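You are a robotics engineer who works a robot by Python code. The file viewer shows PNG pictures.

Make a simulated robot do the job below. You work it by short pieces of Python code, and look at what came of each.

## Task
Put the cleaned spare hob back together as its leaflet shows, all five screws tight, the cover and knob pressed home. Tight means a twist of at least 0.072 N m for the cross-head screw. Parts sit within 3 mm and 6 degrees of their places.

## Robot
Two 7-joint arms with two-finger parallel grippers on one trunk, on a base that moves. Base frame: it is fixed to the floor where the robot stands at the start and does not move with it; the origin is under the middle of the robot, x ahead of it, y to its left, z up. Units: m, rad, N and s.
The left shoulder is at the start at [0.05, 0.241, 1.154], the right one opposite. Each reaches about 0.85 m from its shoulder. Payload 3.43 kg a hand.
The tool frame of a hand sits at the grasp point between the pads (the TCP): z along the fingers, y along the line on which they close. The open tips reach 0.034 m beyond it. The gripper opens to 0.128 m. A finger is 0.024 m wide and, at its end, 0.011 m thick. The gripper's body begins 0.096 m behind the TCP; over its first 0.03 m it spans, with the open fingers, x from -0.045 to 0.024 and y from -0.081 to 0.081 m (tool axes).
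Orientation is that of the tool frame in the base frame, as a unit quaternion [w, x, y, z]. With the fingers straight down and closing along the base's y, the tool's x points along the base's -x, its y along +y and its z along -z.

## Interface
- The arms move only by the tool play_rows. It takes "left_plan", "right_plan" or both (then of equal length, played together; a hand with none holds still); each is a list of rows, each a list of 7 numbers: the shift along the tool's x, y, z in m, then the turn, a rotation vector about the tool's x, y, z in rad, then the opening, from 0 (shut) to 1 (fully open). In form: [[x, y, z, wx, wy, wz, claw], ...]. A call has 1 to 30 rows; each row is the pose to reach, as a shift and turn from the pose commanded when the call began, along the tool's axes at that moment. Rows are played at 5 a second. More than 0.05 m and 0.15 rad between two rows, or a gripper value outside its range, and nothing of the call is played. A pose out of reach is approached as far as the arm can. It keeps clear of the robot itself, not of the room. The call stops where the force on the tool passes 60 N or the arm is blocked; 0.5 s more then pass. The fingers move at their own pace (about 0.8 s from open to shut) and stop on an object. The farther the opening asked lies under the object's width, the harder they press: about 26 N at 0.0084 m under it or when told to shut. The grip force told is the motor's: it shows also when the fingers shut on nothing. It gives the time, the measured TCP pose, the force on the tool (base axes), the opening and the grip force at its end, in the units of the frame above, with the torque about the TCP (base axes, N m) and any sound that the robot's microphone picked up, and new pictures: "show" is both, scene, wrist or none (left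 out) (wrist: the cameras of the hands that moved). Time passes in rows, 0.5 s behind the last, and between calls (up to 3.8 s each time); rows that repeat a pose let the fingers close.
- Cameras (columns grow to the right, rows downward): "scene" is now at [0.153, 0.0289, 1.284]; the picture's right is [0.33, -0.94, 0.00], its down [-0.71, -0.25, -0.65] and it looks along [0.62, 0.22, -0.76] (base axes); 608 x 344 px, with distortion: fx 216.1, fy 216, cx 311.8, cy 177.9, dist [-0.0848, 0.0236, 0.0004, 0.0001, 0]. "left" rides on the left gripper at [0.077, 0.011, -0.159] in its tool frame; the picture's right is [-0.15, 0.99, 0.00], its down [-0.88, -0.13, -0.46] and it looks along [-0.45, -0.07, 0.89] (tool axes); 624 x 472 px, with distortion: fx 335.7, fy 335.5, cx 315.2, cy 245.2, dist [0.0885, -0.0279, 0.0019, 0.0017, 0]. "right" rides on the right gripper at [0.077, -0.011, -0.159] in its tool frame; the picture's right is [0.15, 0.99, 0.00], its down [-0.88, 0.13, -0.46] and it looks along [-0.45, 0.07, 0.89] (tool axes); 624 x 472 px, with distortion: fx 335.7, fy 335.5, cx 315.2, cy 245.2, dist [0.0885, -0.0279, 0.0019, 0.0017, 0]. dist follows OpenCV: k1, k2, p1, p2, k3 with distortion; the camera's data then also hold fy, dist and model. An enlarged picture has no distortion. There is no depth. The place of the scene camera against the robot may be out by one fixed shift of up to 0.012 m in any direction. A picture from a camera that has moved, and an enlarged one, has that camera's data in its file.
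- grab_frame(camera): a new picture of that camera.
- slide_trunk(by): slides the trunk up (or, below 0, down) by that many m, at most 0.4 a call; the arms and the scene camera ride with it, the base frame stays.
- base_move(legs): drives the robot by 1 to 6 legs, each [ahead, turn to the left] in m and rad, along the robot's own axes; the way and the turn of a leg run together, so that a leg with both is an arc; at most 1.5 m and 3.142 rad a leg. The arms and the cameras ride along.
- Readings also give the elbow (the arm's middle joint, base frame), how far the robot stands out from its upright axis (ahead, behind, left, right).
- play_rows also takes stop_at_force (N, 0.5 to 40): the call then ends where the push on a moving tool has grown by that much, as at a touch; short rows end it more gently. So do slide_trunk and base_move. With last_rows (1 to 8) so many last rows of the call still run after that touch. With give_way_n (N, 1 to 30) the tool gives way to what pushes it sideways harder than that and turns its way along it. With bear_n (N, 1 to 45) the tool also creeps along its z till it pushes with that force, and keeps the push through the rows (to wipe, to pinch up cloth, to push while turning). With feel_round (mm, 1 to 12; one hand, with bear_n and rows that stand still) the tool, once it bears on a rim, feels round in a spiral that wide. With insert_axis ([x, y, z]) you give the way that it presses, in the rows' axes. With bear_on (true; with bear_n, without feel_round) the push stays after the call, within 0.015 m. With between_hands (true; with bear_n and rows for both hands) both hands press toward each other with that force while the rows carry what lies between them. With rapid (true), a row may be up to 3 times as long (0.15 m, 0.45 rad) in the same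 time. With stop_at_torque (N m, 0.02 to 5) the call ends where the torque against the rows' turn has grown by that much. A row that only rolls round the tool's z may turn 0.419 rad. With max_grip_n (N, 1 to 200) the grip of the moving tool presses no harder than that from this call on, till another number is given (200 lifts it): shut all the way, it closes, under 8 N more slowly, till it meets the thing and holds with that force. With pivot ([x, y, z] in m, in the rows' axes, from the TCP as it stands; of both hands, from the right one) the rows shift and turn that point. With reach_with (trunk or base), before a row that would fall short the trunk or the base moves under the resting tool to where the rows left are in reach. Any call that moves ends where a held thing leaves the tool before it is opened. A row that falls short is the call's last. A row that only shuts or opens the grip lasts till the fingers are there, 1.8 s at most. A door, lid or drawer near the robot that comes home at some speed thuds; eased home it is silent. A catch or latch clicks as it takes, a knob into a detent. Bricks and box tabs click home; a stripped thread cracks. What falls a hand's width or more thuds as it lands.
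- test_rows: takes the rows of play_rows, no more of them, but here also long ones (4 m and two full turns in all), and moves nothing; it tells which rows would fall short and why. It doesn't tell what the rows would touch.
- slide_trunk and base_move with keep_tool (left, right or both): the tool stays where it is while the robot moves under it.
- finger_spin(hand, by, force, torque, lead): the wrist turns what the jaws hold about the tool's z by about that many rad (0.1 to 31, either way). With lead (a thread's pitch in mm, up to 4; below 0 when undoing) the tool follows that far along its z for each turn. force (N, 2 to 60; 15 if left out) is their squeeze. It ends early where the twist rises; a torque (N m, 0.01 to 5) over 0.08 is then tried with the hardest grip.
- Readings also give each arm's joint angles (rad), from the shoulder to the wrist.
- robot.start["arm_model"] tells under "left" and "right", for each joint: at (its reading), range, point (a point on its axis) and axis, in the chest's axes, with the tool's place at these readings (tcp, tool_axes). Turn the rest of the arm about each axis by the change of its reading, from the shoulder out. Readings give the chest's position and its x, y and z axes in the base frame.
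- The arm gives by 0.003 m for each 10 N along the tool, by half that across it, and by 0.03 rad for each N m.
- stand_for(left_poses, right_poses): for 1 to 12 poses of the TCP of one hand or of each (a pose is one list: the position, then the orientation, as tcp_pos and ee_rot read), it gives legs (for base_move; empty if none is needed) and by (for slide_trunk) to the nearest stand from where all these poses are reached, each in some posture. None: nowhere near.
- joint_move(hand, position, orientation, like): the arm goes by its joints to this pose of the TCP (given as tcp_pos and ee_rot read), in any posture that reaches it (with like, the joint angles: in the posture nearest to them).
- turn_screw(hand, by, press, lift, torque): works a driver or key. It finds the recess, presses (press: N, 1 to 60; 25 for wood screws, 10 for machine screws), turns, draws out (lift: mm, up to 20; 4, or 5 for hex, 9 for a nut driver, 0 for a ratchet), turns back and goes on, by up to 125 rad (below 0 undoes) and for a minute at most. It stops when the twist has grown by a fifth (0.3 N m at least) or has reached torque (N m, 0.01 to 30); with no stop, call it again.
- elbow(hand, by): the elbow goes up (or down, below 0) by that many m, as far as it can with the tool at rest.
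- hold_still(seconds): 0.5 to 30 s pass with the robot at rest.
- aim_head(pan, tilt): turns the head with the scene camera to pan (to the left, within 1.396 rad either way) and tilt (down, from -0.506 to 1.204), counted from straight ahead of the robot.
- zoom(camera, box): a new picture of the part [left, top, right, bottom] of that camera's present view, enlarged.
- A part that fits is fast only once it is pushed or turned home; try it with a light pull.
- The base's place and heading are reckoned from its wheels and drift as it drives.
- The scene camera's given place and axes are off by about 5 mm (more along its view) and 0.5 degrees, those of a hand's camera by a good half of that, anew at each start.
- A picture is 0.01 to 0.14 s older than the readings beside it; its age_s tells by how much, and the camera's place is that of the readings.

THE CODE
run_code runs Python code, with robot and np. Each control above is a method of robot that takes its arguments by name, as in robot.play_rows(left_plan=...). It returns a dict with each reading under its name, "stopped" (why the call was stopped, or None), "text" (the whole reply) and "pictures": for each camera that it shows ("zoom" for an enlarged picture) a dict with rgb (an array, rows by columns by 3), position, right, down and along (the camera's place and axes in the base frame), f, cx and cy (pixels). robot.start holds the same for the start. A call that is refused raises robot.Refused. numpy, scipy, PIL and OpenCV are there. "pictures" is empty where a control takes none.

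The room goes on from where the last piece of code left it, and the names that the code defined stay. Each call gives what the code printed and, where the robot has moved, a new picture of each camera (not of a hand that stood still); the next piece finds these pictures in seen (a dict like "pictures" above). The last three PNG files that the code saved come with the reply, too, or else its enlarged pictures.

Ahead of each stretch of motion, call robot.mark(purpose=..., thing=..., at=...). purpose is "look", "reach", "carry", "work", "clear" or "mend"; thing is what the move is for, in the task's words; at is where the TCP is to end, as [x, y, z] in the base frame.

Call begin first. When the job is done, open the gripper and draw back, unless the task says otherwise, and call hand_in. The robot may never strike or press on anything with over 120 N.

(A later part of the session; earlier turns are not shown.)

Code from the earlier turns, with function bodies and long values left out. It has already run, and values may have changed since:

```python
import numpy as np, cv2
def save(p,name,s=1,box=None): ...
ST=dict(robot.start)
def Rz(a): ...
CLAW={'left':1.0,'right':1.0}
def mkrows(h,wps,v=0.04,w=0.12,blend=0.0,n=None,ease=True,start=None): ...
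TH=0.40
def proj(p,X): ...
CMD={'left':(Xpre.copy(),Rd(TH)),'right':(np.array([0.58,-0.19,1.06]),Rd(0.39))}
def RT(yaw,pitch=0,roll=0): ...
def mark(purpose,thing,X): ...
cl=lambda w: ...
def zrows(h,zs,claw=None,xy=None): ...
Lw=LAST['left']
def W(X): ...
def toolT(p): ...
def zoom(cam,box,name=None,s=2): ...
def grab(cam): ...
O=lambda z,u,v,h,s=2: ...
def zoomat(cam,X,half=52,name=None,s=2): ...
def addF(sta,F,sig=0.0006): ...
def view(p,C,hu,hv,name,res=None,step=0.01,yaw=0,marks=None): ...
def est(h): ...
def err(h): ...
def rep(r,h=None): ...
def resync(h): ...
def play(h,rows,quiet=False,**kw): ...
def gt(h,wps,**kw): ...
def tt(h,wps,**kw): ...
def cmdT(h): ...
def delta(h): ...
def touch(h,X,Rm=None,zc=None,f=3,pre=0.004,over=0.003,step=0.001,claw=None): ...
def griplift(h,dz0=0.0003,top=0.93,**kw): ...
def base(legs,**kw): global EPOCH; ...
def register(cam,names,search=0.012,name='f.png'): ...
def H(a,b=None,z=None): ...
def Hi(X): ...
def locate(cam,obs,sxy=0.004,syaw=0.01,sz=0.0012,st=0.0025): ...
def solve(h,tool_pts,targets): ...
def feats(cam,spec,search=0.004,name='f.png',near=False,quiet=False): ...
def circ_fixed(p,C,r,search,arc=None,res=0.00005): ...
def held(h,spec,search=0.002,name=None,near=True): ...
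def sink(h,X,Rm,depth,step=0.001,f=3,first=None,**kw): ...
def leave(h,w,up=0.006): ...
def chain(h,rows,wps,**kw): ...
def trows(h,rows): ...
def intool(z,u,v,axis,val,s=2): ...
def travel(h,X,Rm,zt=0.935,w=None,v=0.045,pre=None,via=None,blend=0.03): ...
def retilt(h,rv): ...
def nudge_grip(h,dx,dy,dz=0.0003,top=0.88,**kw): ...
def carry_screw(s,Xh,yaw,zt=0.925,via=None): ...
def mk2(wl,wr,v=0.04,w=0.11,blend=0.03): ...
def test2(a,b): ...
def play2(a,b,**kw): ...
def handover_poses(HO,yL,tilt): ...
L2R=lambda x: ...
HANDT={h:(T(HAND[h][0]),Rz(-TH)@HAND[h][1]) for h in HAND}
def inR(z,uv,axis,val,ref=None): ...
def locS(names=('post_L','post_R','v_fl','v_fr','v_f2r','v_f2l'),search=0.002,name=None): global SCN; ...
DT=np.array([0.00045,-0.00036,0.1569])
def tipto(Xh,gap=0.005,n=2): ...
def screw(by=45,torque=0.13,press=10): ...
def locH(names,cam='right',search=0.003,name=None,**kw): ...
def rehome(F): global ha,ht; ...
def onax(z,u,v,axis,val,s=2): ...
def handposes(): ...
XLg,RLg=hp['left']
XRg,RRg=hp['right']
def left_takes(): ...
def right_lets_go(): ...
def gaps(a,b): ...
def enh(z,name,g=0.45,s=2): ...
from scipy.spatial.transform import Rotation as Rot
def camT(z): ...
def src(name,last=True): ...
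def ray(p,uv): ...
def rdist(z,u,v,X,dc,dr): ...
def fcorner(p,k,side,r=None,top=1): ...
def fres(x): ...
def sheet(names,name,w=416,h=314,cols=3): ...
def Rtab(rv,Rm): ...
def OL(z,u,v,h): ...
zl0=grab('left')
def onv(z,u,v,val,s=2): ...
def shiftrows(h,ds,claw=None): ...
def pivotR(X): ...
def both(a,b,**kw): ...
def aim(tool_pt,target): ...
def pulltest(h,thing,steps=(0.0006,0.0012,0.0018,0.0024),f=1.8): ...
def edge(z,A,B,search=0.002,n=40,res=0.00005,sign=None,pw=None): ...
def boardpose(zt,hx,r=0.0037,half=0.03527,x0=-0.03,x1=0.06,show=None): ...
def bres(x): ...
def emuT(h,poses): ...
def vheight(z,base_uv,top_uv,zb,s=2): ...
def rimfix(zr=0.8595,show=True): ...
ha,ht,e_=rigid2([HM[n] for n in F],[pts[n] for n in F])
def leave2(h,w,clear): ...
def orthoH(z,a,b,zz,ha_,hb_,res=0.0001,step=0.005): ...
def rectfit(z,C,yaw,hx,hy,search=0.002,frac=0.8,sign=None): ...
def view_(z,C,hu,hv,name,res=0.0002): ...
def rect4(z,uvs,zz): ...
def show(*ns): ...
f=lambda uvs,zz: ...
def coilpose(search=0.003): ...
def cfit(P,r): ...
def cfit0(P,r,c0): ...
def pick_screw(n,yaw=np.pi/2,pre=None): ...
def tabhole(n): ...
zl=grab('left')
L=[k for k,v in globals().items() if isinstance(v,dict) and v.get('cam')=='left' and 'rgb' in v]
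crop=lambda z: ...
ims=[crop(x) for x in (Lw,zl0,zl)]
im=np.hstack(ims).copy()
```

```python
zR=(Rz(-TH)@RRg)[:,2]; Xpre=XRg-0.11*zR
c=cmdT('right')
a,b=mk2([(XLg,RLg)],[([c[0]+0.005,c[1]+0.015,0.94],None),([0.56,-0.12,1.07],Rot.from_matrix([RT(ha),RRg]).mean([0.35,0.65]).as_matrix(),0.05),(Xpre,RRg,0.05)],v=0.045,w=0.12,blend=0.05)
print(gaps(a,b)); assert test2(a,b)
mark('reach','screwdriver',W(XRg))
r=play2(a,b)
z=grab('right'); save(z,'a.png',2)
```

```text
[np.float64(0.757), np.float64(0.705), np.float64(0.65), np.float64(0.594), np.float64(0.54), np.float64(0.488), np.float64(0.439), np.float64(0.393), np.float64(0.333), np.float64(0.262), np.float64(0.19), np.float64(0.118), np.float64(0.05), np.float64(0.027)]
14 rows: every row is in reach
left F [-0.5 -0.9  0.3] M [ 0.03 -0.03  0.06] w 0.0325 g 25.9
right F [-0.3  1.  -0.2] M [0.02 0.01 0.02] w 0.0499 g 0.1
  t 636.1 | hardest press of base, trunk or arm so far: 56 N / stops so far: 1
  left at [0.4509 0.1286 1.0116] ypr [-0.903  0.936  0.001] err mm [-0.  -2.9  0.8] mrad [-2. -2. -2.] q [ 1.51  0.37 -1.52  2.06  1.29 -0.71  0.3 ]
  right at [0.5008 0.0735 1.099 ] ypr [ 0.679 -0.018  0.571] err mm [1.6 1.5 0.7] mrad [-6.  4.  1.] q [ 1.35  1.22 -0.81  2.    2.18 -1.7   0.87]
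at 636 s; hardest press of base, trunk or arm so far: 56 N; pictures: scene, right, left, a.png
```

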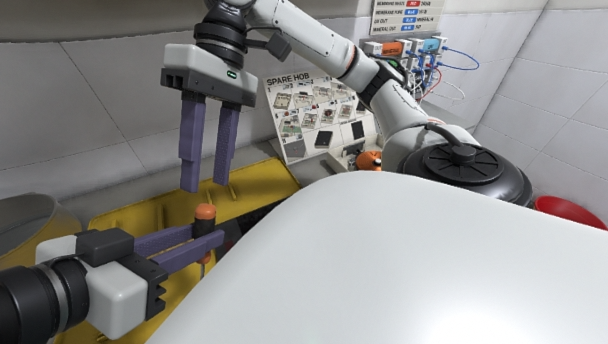

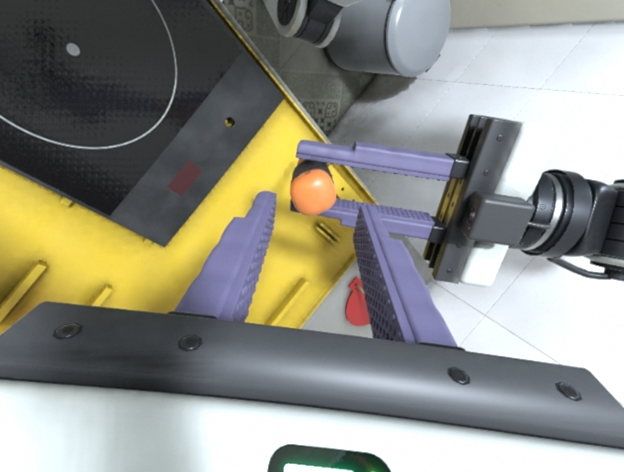

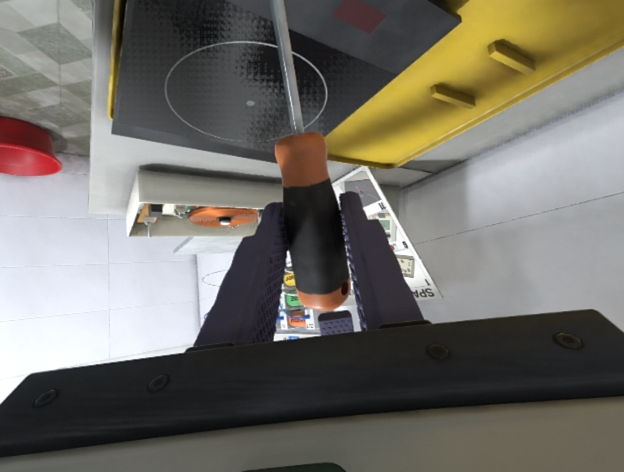

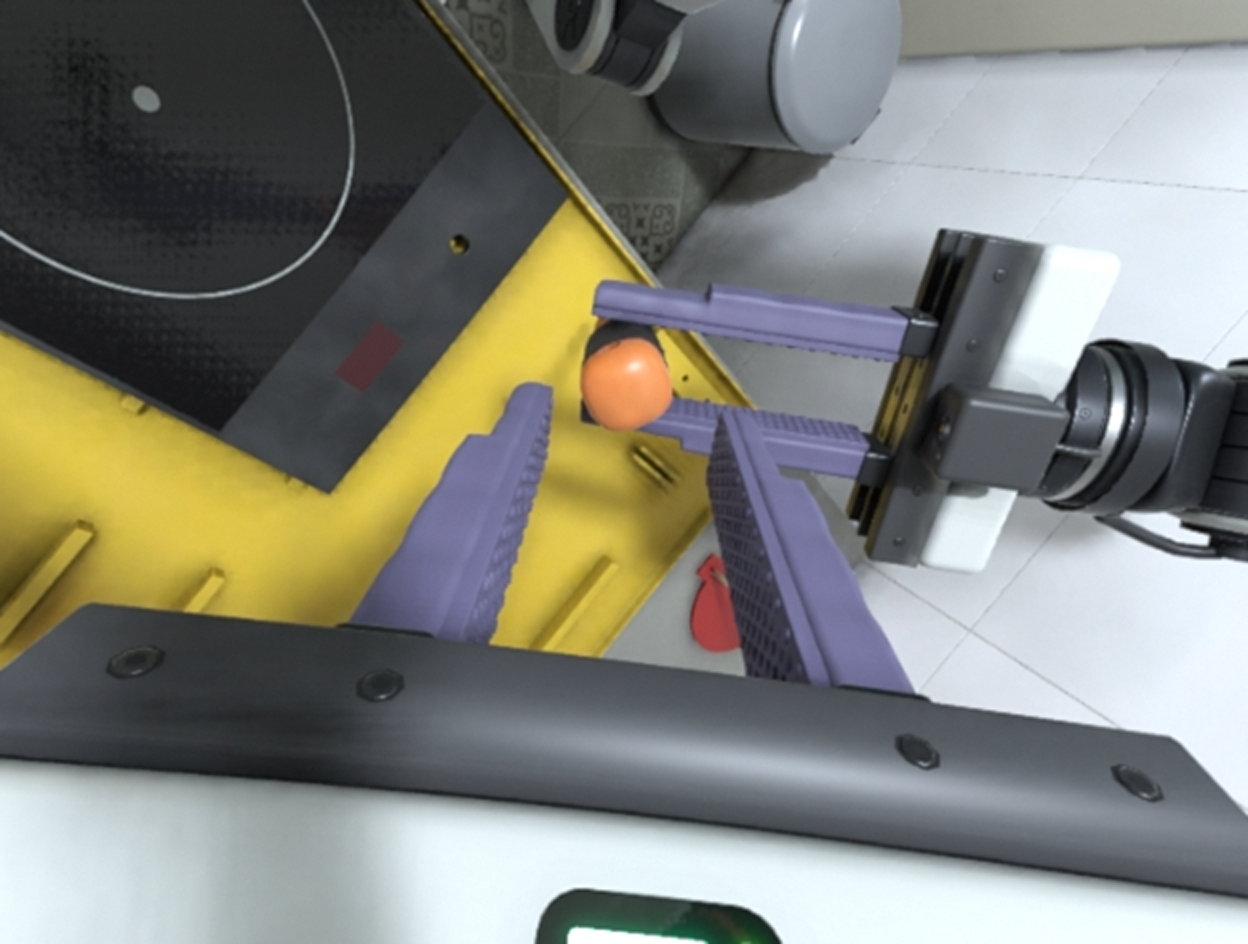

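```python
pl,Ml=toolT(grab('left')); pr,Mr=toolT(z)
def rel(pl,Ml,pr,Mr):
    A=Mr.T@(pl+Ml@[0,0,0.0182]-pr); d=Mr.T@Ml@[np.cos(0.087),0,np.sin(0.087)]; return (A*1000).round(2),d.round(4)
print('cam',rel(pl,Ml,pr,Mr)); (p1,R1_),(p2,R2_)=est('left'),est('right'); print('est',rel(p1,R1_,p2,R2_))
print('recorded',rel(*HANDT['left'],*HANDT['right']))
zz=zoom('right',[270,130,380,225],'a.png')
u,v=proj(zz,pr+Mr@[0,0,0.075]); print(u*2,v*2)
```

```text
cam (array([  2.16,  -2.24, 114.8 ]), array([-0.0213, -0.0225,  0.9995]))
est (array([  2.6 ,  -2.91, 114.82]), array([-0.0206, -0.0231,  0.9995]))
recorded (array([-0.68, -1.14,  6.26]), array([-0.013 , -0.0226,  0.9997]))
536.2740512900428 649.8091285218883
at 636 s; hardest press of base, trunk or arm so far: 56 N; pictures: a.png
```

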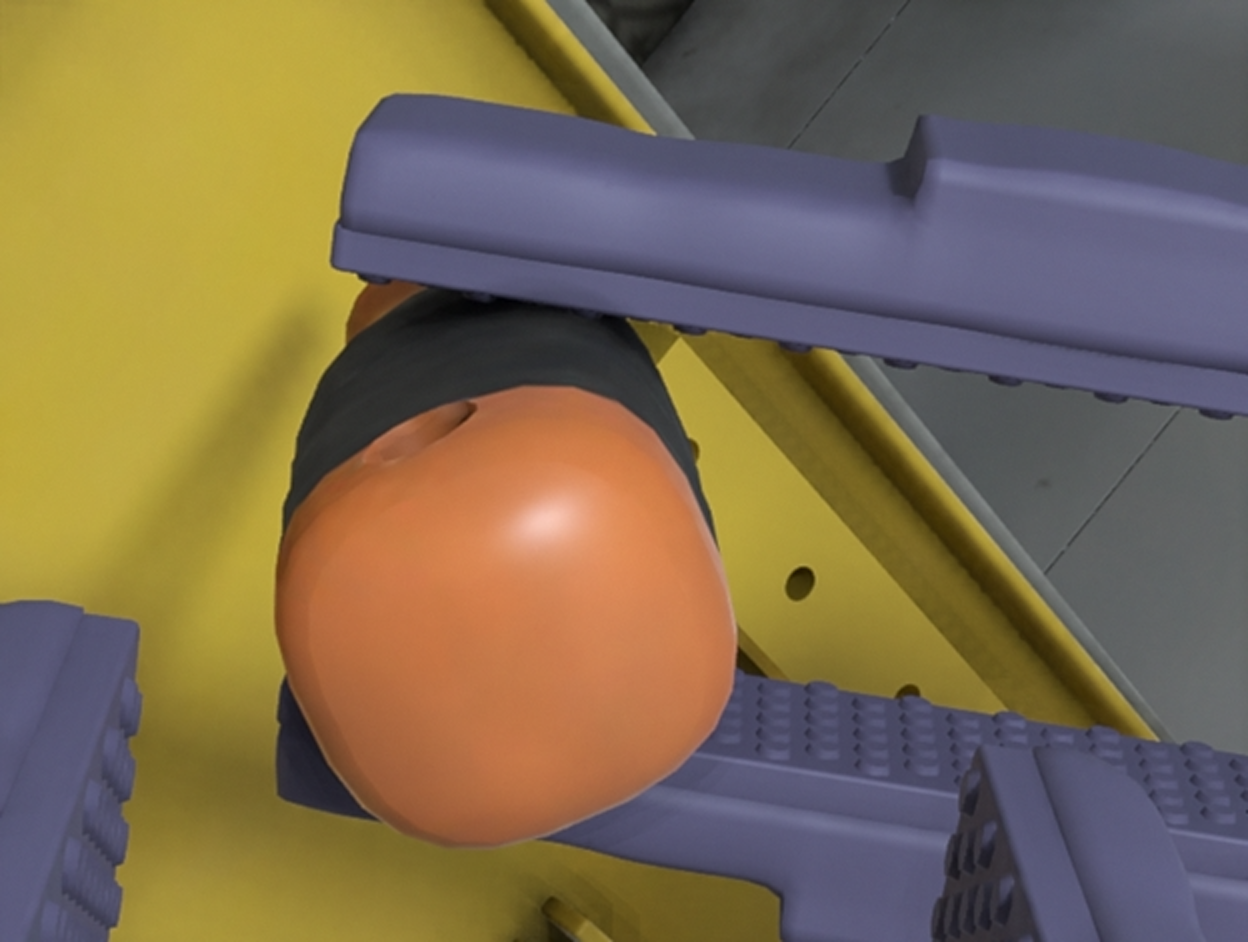

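```python
w=cl(0.046)
r=play('right',[[0.001,-0.0007,0.012,0,-0.003,0,w],[0.002,-0.0013,0.04,0,-0.007,0,w],[0.0022,-0.0015,0.062,0,-0.008,0,w]],quiet=True)
(p1,R1_),(p2,R2_)=est('left'),est('right'); A,d=rel(p1,R1_,p2,R2_); print(A,d)
dx=(A[0]+0.3)/1000; dy=(A[1]+1.1)/1000; dz=(A[2]-6.3)/1000
assert abs(dx)<0.003
r=play('right',[[dx,dy,t,0,0,0,w] for t in np.linspace(0.005,dz,10)],stop_at_force=5)
(p1,R1_),(p2,R2_)=est('left'),est('right'); print(rel(p1,R1_,p2,R2_))
z=zoom('right',[250,150,400,300],'a.png',1)
```

```text
[-0.24 -0.8  52.3 ] [-0.0114 -0.0248  0.9996]
right F [ 0.8 -0.6 -0.2] M [-0.01  0.01  0.05] w 0.0456 g 0.0
  t 639.7 | hardest press of base, trunk or arm so far: 56 N / stops so far: 1
  right at [0.4617 0.1146 1.0064] ypr [ 0.679 -0.009  0.574] err mm [ 0.8 -0.3 -0.5] mrad [-2.  4.  6.] q [ 1.16  1.2  -0.93  2.19  1.97 -1.42  0.91]
(array([-0.47,  0.02,  6.37]), array([-0.0128, -0.0262,  0.9996]))
at 640 s; hardest press of base, trunk or arm so far: 56 N; pictures: scene, right, a.png
```

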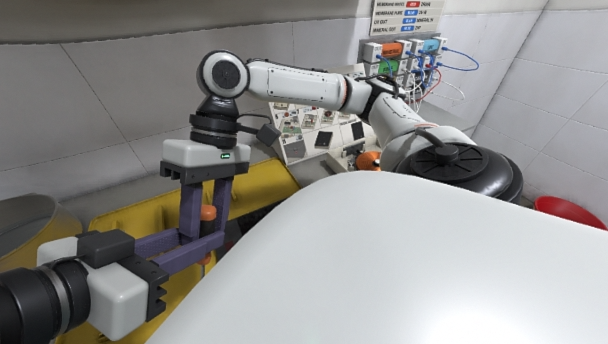

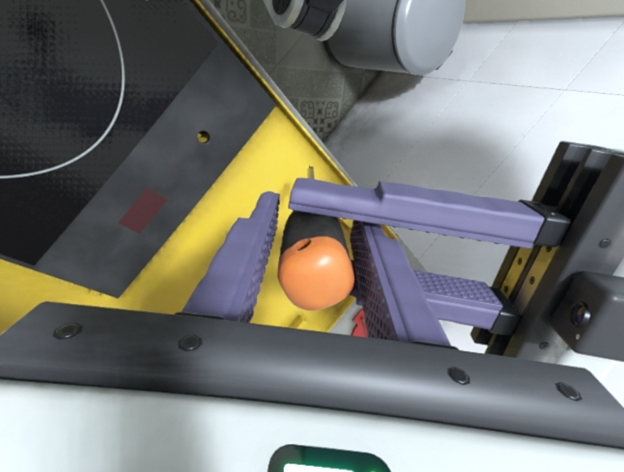

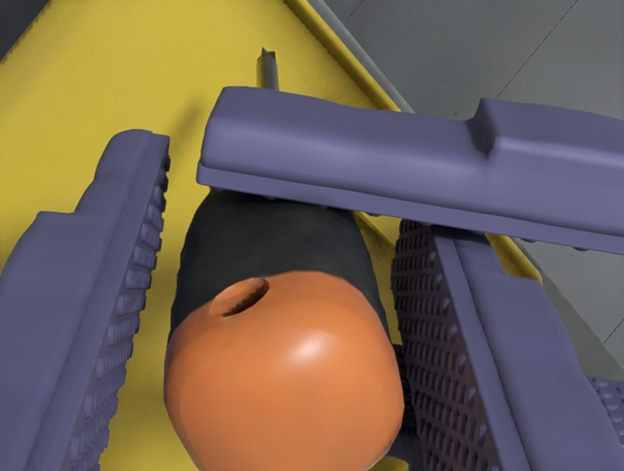

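```python
r=play('right',[[0,0,0,0,0,0,0.0]],max_grip_n=200)
assert ST['right_gripper_width']>0.029 and ST['right_grasp_force']>20
p,Rm=CMD['left']; mark('clear','screwdriver',p+Rm@[0,0,-0.075]); w=cl(0.05)
r=play('left',[[0,0,d,0,0,0,w] for d in (0,-0.012,-0.037,-0.062,-0.075)]); rep(r,'right')
z=zoom('right',[270,150,375,230],'a.png',1)
pr,Mr=toolT(z); zl=zoomat('left',pr+Mr@DT,half=50); print(proj(zl,pr+Mr@DT),proj(z,pr+Mr@DT))
save(np.hstack([z['rgb'][:471],zl['rgb']]),'a.png',1)
```

```text
right F [-0.3  0.1  0.1] M [-0.   -0.01  0.02] w 0.0334 g 26.5
  t 640.5 | hardest press of base, trunk or arm so far: 56 N / stops so far: 1
  right at [0.4618 0.1145 1.0062] ypr [ 0.68  -0.009  0.574] err mm [ 0.9 -0.4 -0.7] mrad [-2.  4.  7.] q [ 1.16  1.2  -0.93  2.19  1.97 -1.42  0.91]
left F [-0.1 -0.2 -0.3] M [0.   0.   0.03] w 0.0496 g 0.2
  t 642.3 | hardest press of base, trunk or arm so far: 56 N / stops so far: 1
  left at [0.4137 0.1775 1.0563] ypr [-0.902  0.935  0.004] err mm [ 0.3 -1.2  0.8] mrad [ 0. -3.  1.] q [ 1.57  0.57 -1.43  2.19  1.51 -0.76  0.18]
right F [-0.1 -0.1 -0.9] M [ 0.   -0.04  0.03] w 0.0334 g 26.5
  t 642.3 | hardest press of base, trunk or arm so far: 56 N / stops so far: 1
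[ 318.179  -418.0968] [275.4139 101.0456]
at 642 s; hardest press of base, trunk or arm so far: 56 N; pictures: scene, right, left, a.png
```

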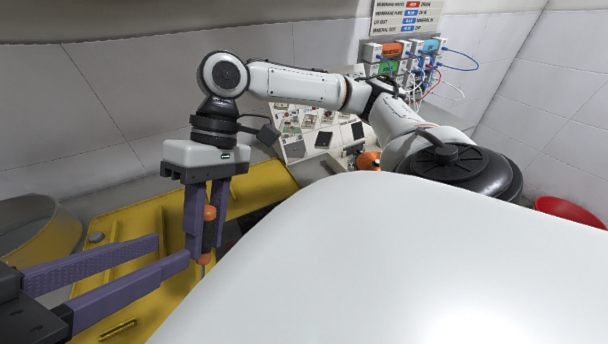

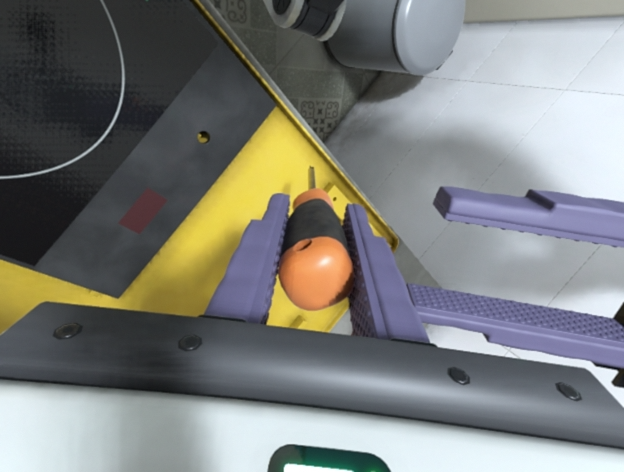

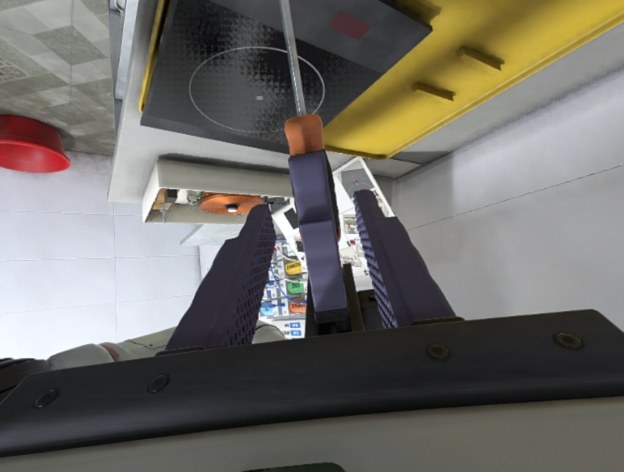

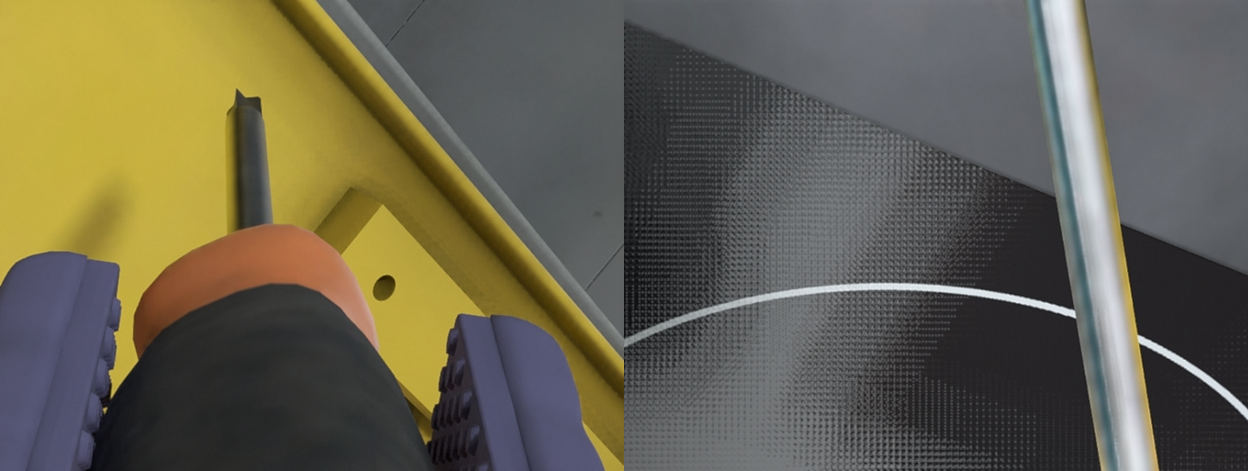

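```python
print(intool(z,243,100,2,0.1569,s=1)*1000, intool(z,245.5,118,0,0.0004,s=1)*1000, intool(z,253.5,222,0,0.0004,s=1)*1000)
z2=zoom('right',[285,155,335,195],'a.png',1)
zsn=zoomat('scene',pr+Mr@[0,0,0.06],half=50,name='b.png',s=2)
```

```text
[ -0.1589  -5.5193 156.9   ] [  0.4     -4.9531 143.759 ] [ 0.4    -2.9347 91.5228]
at 642 s; hardest press of base, trunk or arm so far: 56 N; pictures: a.png, b.png
```

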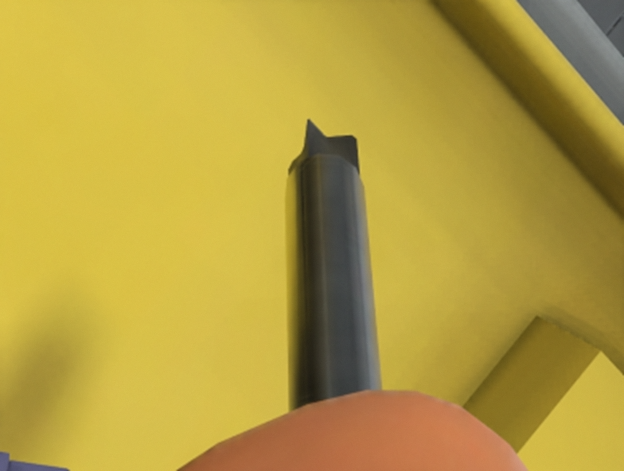

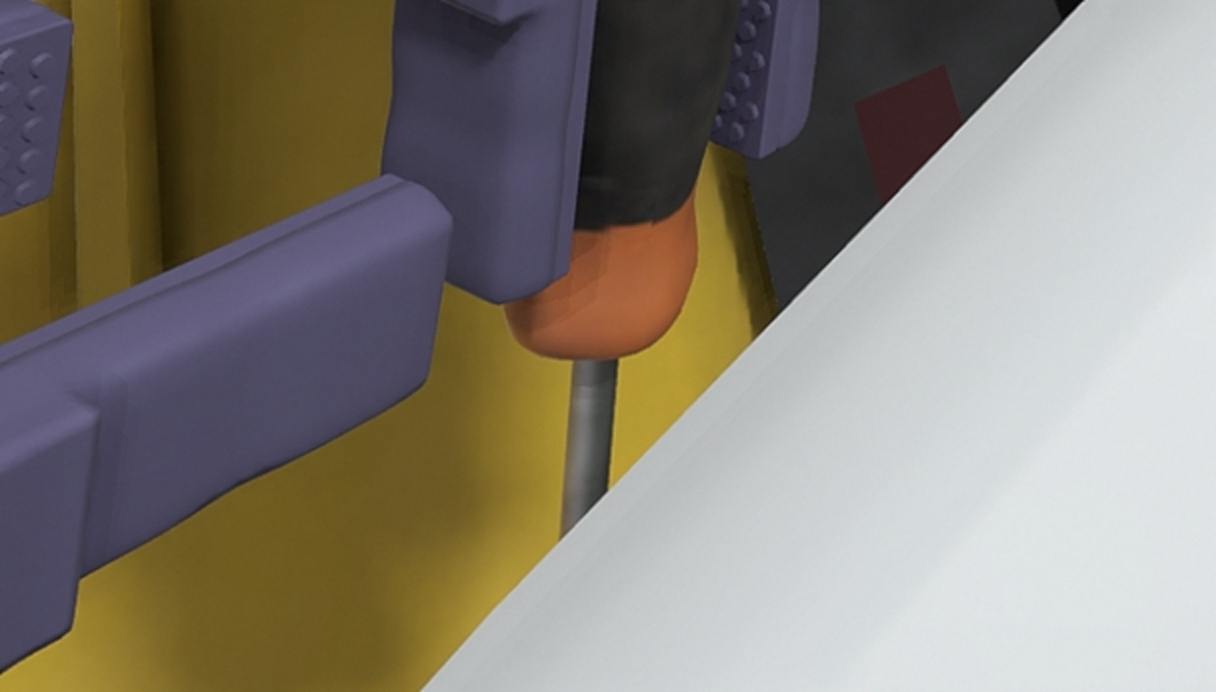

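```python
mark('mend','screwdriver',W(XLg)); w=CLAW['left']
r=play('left',[[0,0,d,0,0,0,w] for d in (0.012,0.037,0.06,0.072,0.075)]+[[0,0,0.075,0,0,0,0.0]],quiet=True); rep(r)
assert ST['left_gripper_width']>0.031 and ST['left_grasp_force']>20
w=cl(0.041)
r=play('right',[[0,0,0,0,0,0,w],[0,0.0003,0,0.02,0,0,w],[0,0.0005,0,0.037,0,0,w]])
z=zoom('right',[270,150,375,230],'a.png',1)
(p1,R1_),(p2,R2_)=est('left'),est('right'); print(rel(p1,R1_,p2,R2_))
```

```text
left F [-1.  -0.7 -0.2] M [-0.01  0.02 -0.02] w 0.0328 g 25.8
right F [ 1.2  0.5 -0.1] M [ 0.01 -0.01  0.  ] w 0.0334 g 25.6
  t 644.2 | hardest press of base, trunk or arm so far: 56 N / stops so far: 1
right F [-0.1 -0.5 -0.1] M [-0.01 -0.02  0.01] w 0.0412 g 0.0
  t 645.6 | hardest press of base, trunk or arm so far: 56 N / stops so far: 1
  right at [0.4617 0.1158 1.0065] ypr [ 0.676 -0.008  0.538] err mm [ 1.1  0.6 -0.7] mrad [-1.  4.  3.] q [ 1.25  1.18 -0.99  2.2   1.96 -1.44  0.95]
(array([-1.79, -1.88,  6.96]), array([-0.0104,  0.0105,  0.9999]))
at 646 s; hardest press of base, trunk or arm so far: 56 N; pictures: scene, right, left, a.png
```

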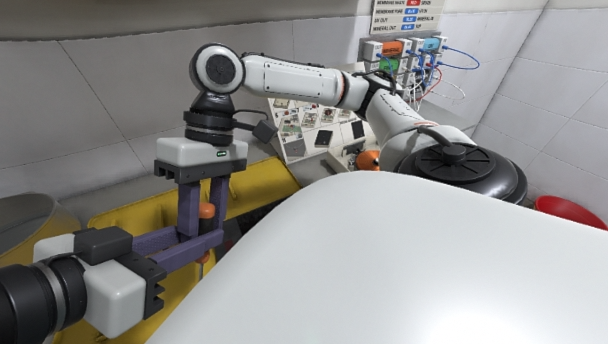

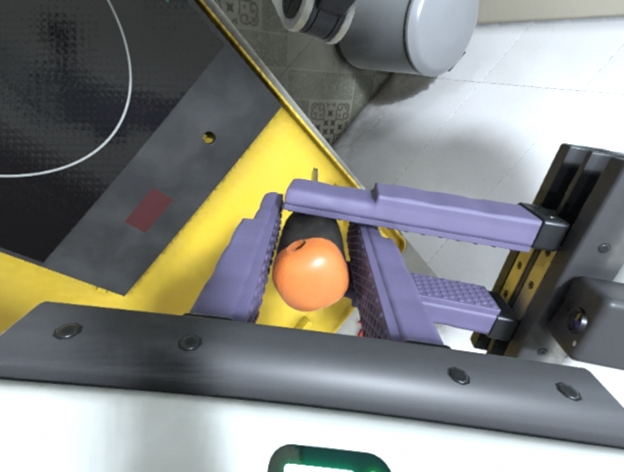

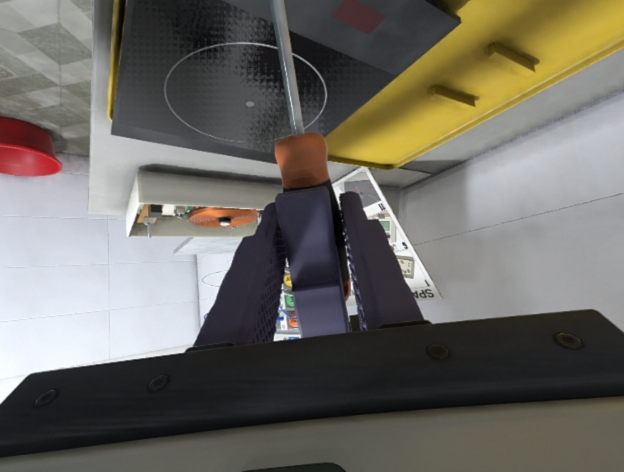

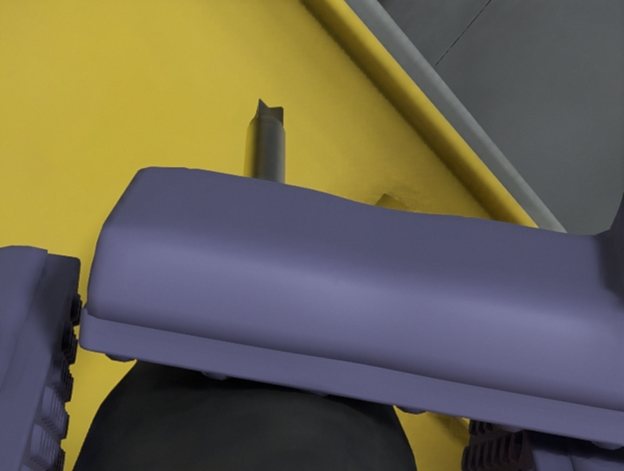

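```python
w=CLAW['right']
r=play('right',[[-0.0011,-0.0017,0,0,0,0,w],[-0.0011,-0.0017,0,0,0,0,0.0]],max_grip_n=200)
assert ST['right_gripper_width']>0.029 and ST['right_grasp_force']>20
(p1,R1_),(p2,R2_)=est('left'),est('right'); print(rel(p1,R1_,p2,R2_))
HANDT2={h:(cmdT(h),CMD[h][1].copy()) for h in CMD}
p,Rm=CMD['left']; mark('clear','screwdriver',p+Rm@[0,0,-0.075]); w=cl(0.05)
r=play('left',[[0,0,d,0,0,0,w] for d in (0,-0.012,-0.037,-0.062,-0.075)],quiet=True)
z=zoom('right',[270,150,375,230],'a.png',1)
```

```text
right F [0.7 1.1 0.1] M [ 0.08 -0.01 -0.01] w 0.0331 g 26.0
  t 646.5 | hardest press of base, trunk or arm so far: 56 N / stops so far: 1
  right at [0.4637 0.115  1.0062] ypr [ 0.677 -0.007  0.538] err mm [ 1.3  0.2 -0.1] mrad [0. 4. 4.] q [ 1.24  1.18 -0.99  2.19  1.96 -1.44  0.94]
(array([-0.66, -0.41,  7.7 ]), array([-0.0096,  0.0101,  0.9999]))
at 648 s; hardest press of base, trunk or arm so far: 56 N; pictures: scene, right, left, a.png
```

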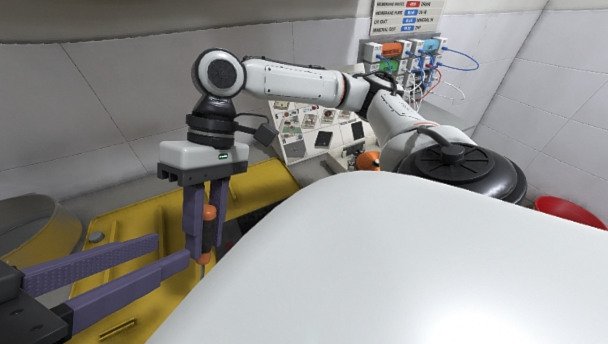

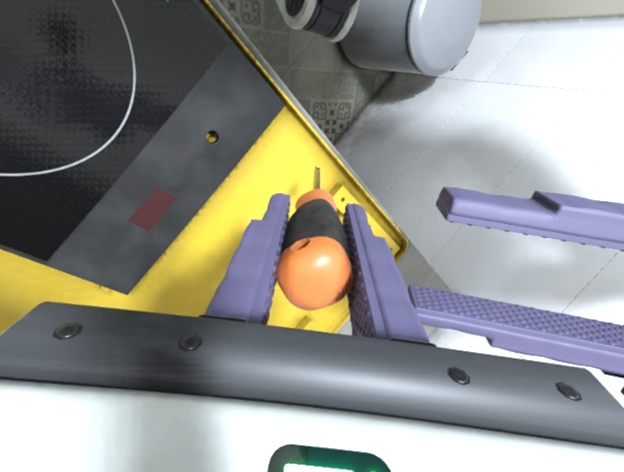

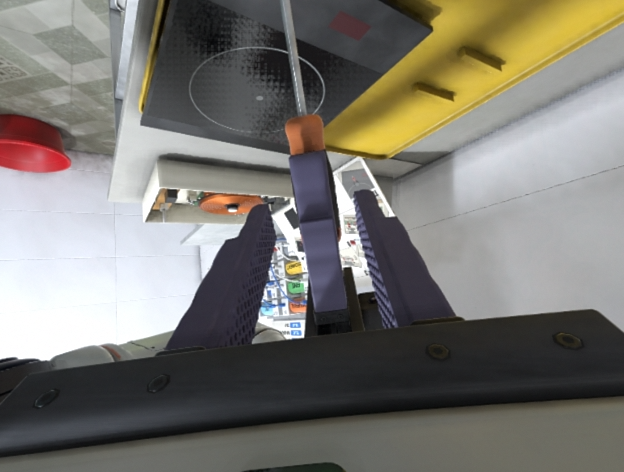

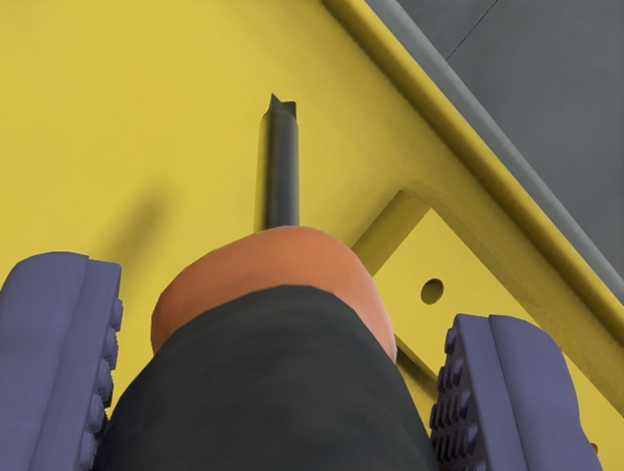

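```python
DT=np.array([*intool(z,279,104,2,0.158,s=1)[:2],0.158]); print(DT*1000)
ZH=0.8495
XL_=H(-0.034,0.0761,ZH)
mark('carry','screwdriver',W(XL_+[0,0,0.165]))
wps=[([0.53,-0.05,1.05],Rot.from_matrix([CMD['right'][1],RT(ha)]).mean([0.4,0.6]).as_matrix()),(XL_+[-0.008,0.015,0.158+0.038],RT(ha)),(XL_+[-0.001,0,0.158+0.014],None)]
rows=mkrows('right',[(W(x[0]),x[1],None) for x in wps],v=0.04,blend=0.03,start=CMD['right']); assert trows('right',rows)
r=play('right',rows)
z=zoomat('right',XL_,half=22,name='a.png')
```

```text
[ -0.2063   0.3168 158.    ]
14 rows: every row is in reach
right F [-0.1  0.3 -0.2] M [ 0.03 -0.03  0.02] w 0.0331 g 25.7
  t 651.8 | hardest press of base, trunk or arm so far: 56 N / stops so far: 1
  right at [ 0.6389 -0.3286  1.0219] ypr [ 0.027 -0.004 -0.001] err mm [ 2.3 -0.3  0.4] mrad [-1.  4.  3.] q [ 1.11  1.96 -0.98  1.6   1.75 -1.72  0.28]
at 652 s; hardest press of base, trunk or arm so far: 56 N; pictures: scene, right, a.png
```

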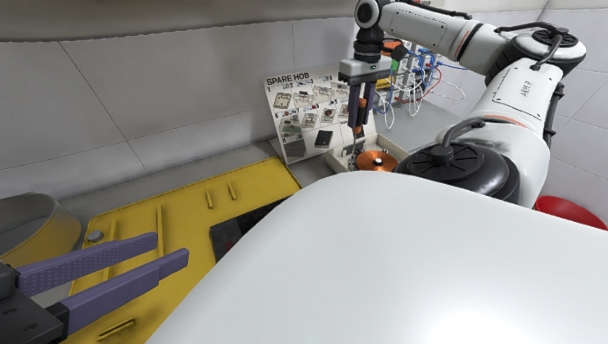

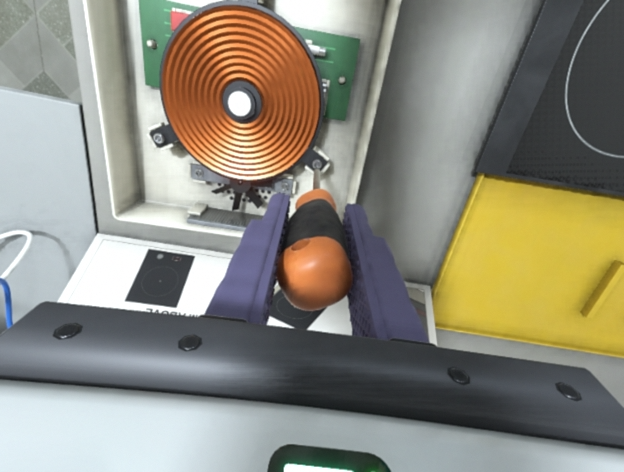

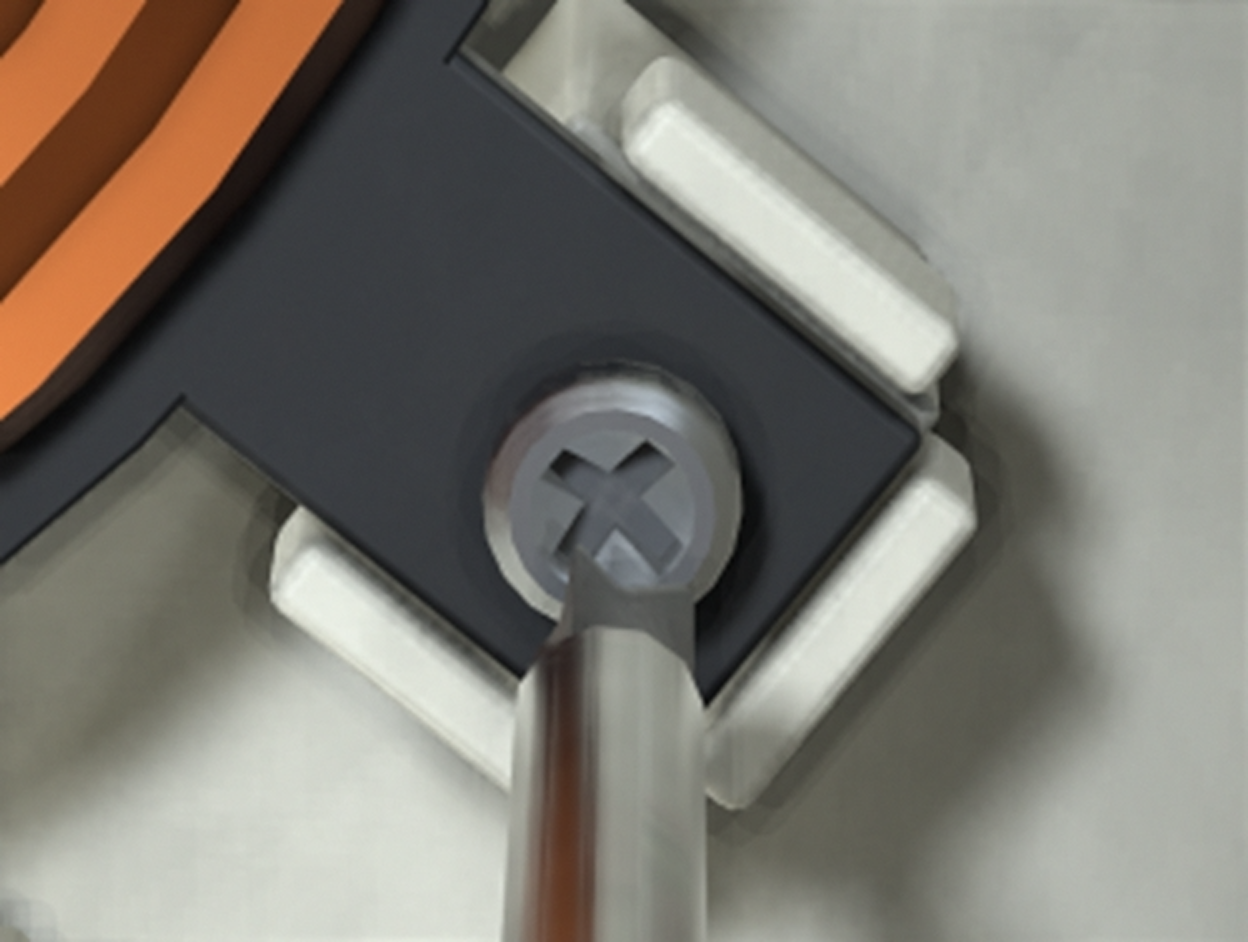

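```python
Xs=O(z,612,510,ZH); print((Xs-XL_)*1000)
X=tipto(Xs,gap=0.006)
r=gt('right',[(X,None)],v=0.006,start=CMD['right']) if False else play('right',mkrows('right',[(W(X),None,None)],v=0.005,start=CMD['right']))
z=zoomat('right',XL_,half=22); zs=zoomat('scene',XL_+[0,0,0.005],half=14)
save(np.hstack([z['rgb'],cv2.resize(zs['rgb'],(832,471))]),'a.png',1)
pr,Mr=toolT(z); print(proj(z,pr+Mr@DT),proj(z,np.r_[(pr+Mr@DT)[:2],ZH]),(pr+Mr@DT)[2]-ZH)
```

```text
[ 1.4774 -0.2016  0.    ]
  tip move [ 0.49  0.08 -8.59]
right F [-0.2  0.4 -0.6] M [ 0.03  0.01 -0.01] w 0.0331 g 25.5
  t 652.4 | hardest press of base, trunk or arm so far: 56 N / stops so far: 1
  right at [ 0.6397 -0.3281  1.013 ] ypr [ 0.027 -0.005  0.   ] err mm [2.6 0.1 0.1] mrad [-0.  5.  3.] q [ 1.11  1.97 -1.01  1.61  1.75 -1.7   0.27]
[320.0284 281.6291] [320.2165 260.2449] 0.005990416565888168
at 652 s; hardest press of base, trunk or arm so far: 56 N; pictures: scene, right, a.png
```

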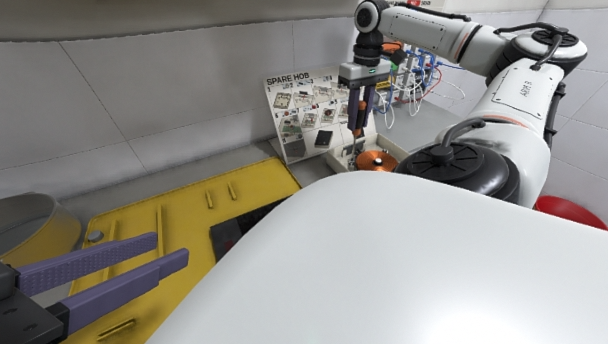

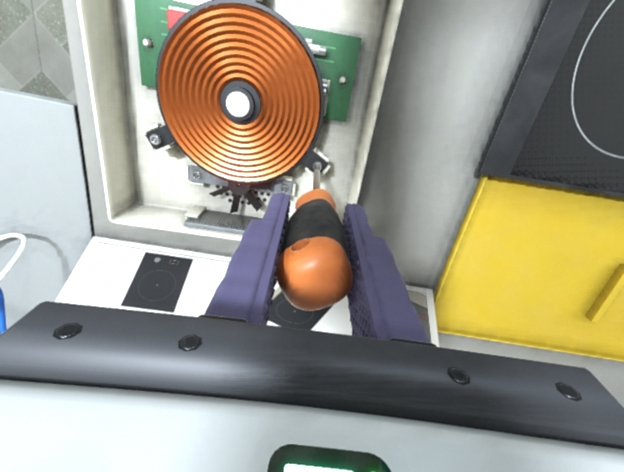

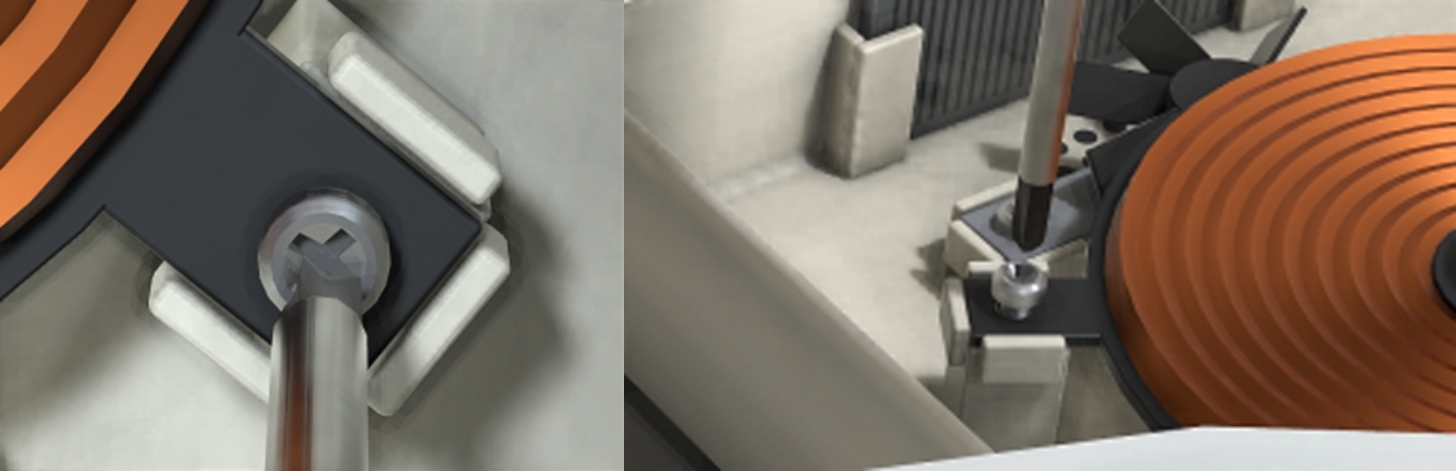

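```python
mark('work','screw',W(cmdT('right')+[0,0,-0.012]))
r=screw()
z=zoomat('right',XL_,half=22); zs=zoomat('scene',XL_+[0,0,0.002],half=14)
save(np.hstack([z['rgb'],cv2.resize(zs['rgb'],(832,471))]),'a.png',1)
```

```text
right F [ 0.7 -0.2 -0.7] M [ 0.02 -0.01  0.03] w 0.0328 g 25.9
  t 705.5 | hardest press of base, trunk or arm so far: 56 N / stops so far: 1 / turned: 12.182
  right at [ 0.6381 -0.3281  1.0083] ypr [-1.921 -0.004 -0.003] err mm [0. 0. 0.] mrad [0. 0. 0.] q [ 0.69  2.12 -0.88  1.62  1.98 -1.45  2.15]
at 706 s; hardest press of base, trunk or arm so far: 56 N; pictures: scene, right, a.png
```

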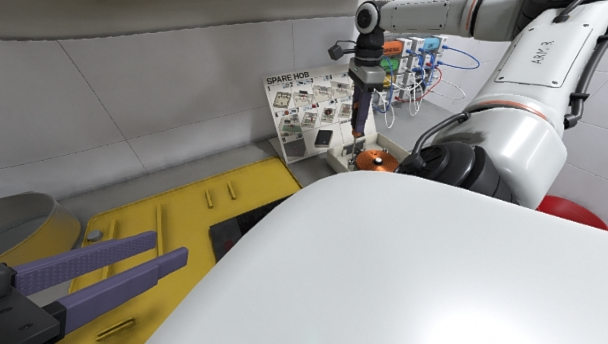

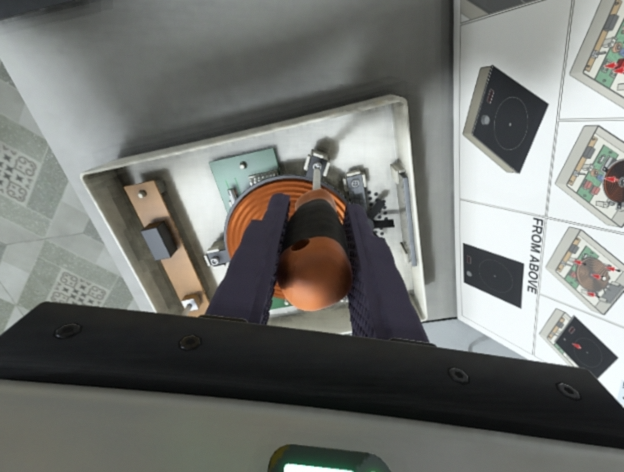

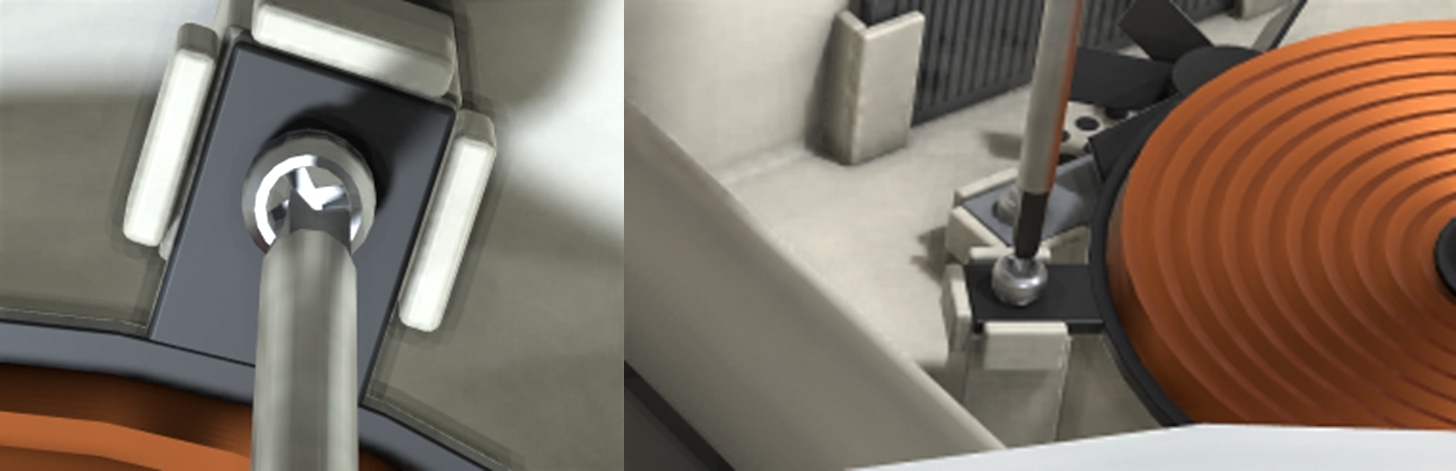

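```python
r=screw()
z=zoomat('right',XL_,half=22); zs=zoomat('scene',XL_+[0,0,0.002],half=14)
save(np.hstack([z['rgb'],cv2.resize(zs['rgb'],(832,471))]),'a.png',1)
```

```text
right F [ 0.9 -1.3  0.1] M [-0.04 -0.05 -0.01] w 0.0328 g 26.2
  t 750.4 | hardest press of base, trunk or arm so far: 56 N / stops so far: 1 / turned: 14.067 / stopped: the twist has grown
  right at [ 0.6381 -0.3276  1.0007] ypr [ 0.106  0.002 -0.004] err mm [0. 0. 0.] mrad [0. 0. 0.] q [ 0.85  2.06 -0.94  1.63  1.88 -1.52  0.17]
at 750 s; hardest press of base, trunk or arm so far: 56 N; pictures: scene, right, a.png
```

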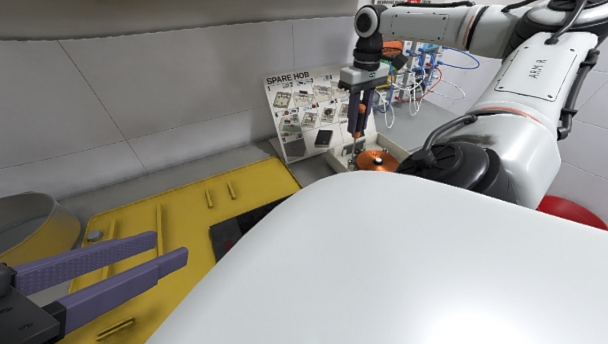

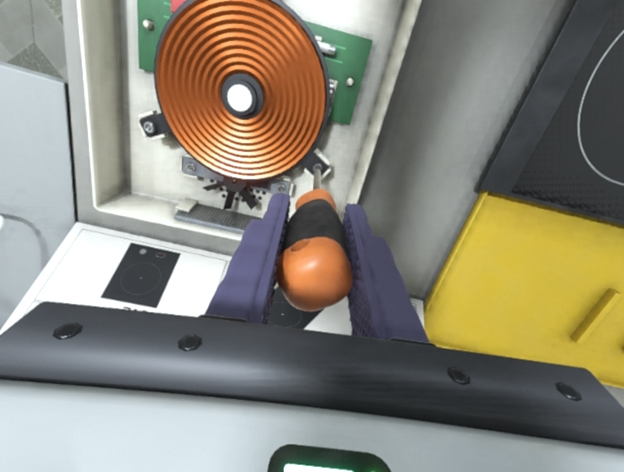

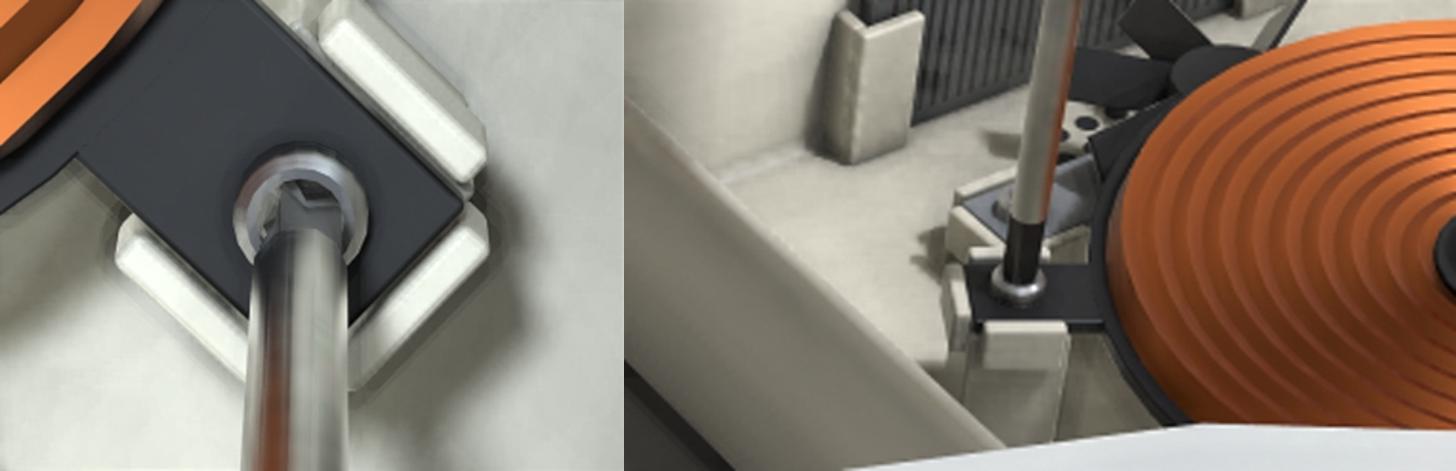

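```python
def next_screw(Xs,yaw):
    mark('carry','screwdriver',W(Xs+[0,0,0.164])); z0=cmdT('right')[2]; c=cmdT('right'); e=(Xs-c)*[1,1,0]; e=e/np.linalg.norm(e)*0.015
    rows=chain('right',zrows('right',[z0+0.004,z0+0.012]),[([c[0]+e[0],c[1]+e[1],1.03],None),(Xs-e+[-0.001,0,0.158+0.022],RT(yaw)),(Xs+[-0.001,0,0.158+0.013],None)],v=0.035,blend=0.012)
    assert trows('right',rows); play('right',rows)
    z=zoomat('right',Xs,half=22,name='a.png'); zt=zoom('right',[270,150,375,230]); save(zt,'b.png',1); return z,zt
XR_=H(-0.034,-0.0761,ZH)
z,zt=next_screw(XR_,ha)
```

```text
8 rows: every row is in reach
right F [-0.5  0.2 -2.1] M [-0.05  0.    0.01] w 0.0328 g 26.0
  t 752.4 | hardest press of base, trunk or arm so far: 56 N / stops so far: 1
  right at [ 0.6391 -0.4812  1.0213] ypr [ 0.018 -0.002  0.004] err mm [-1.  -0.7  0.8] mrad [ 4.  2. -6.] q [ 0.86  2.01 -1.    1.06  1.86 -1.63 -0.27]
at 752 s; hardest press of base, trunk or arm so far: 56 N; pictures: scene, right, a.png, b.png
```

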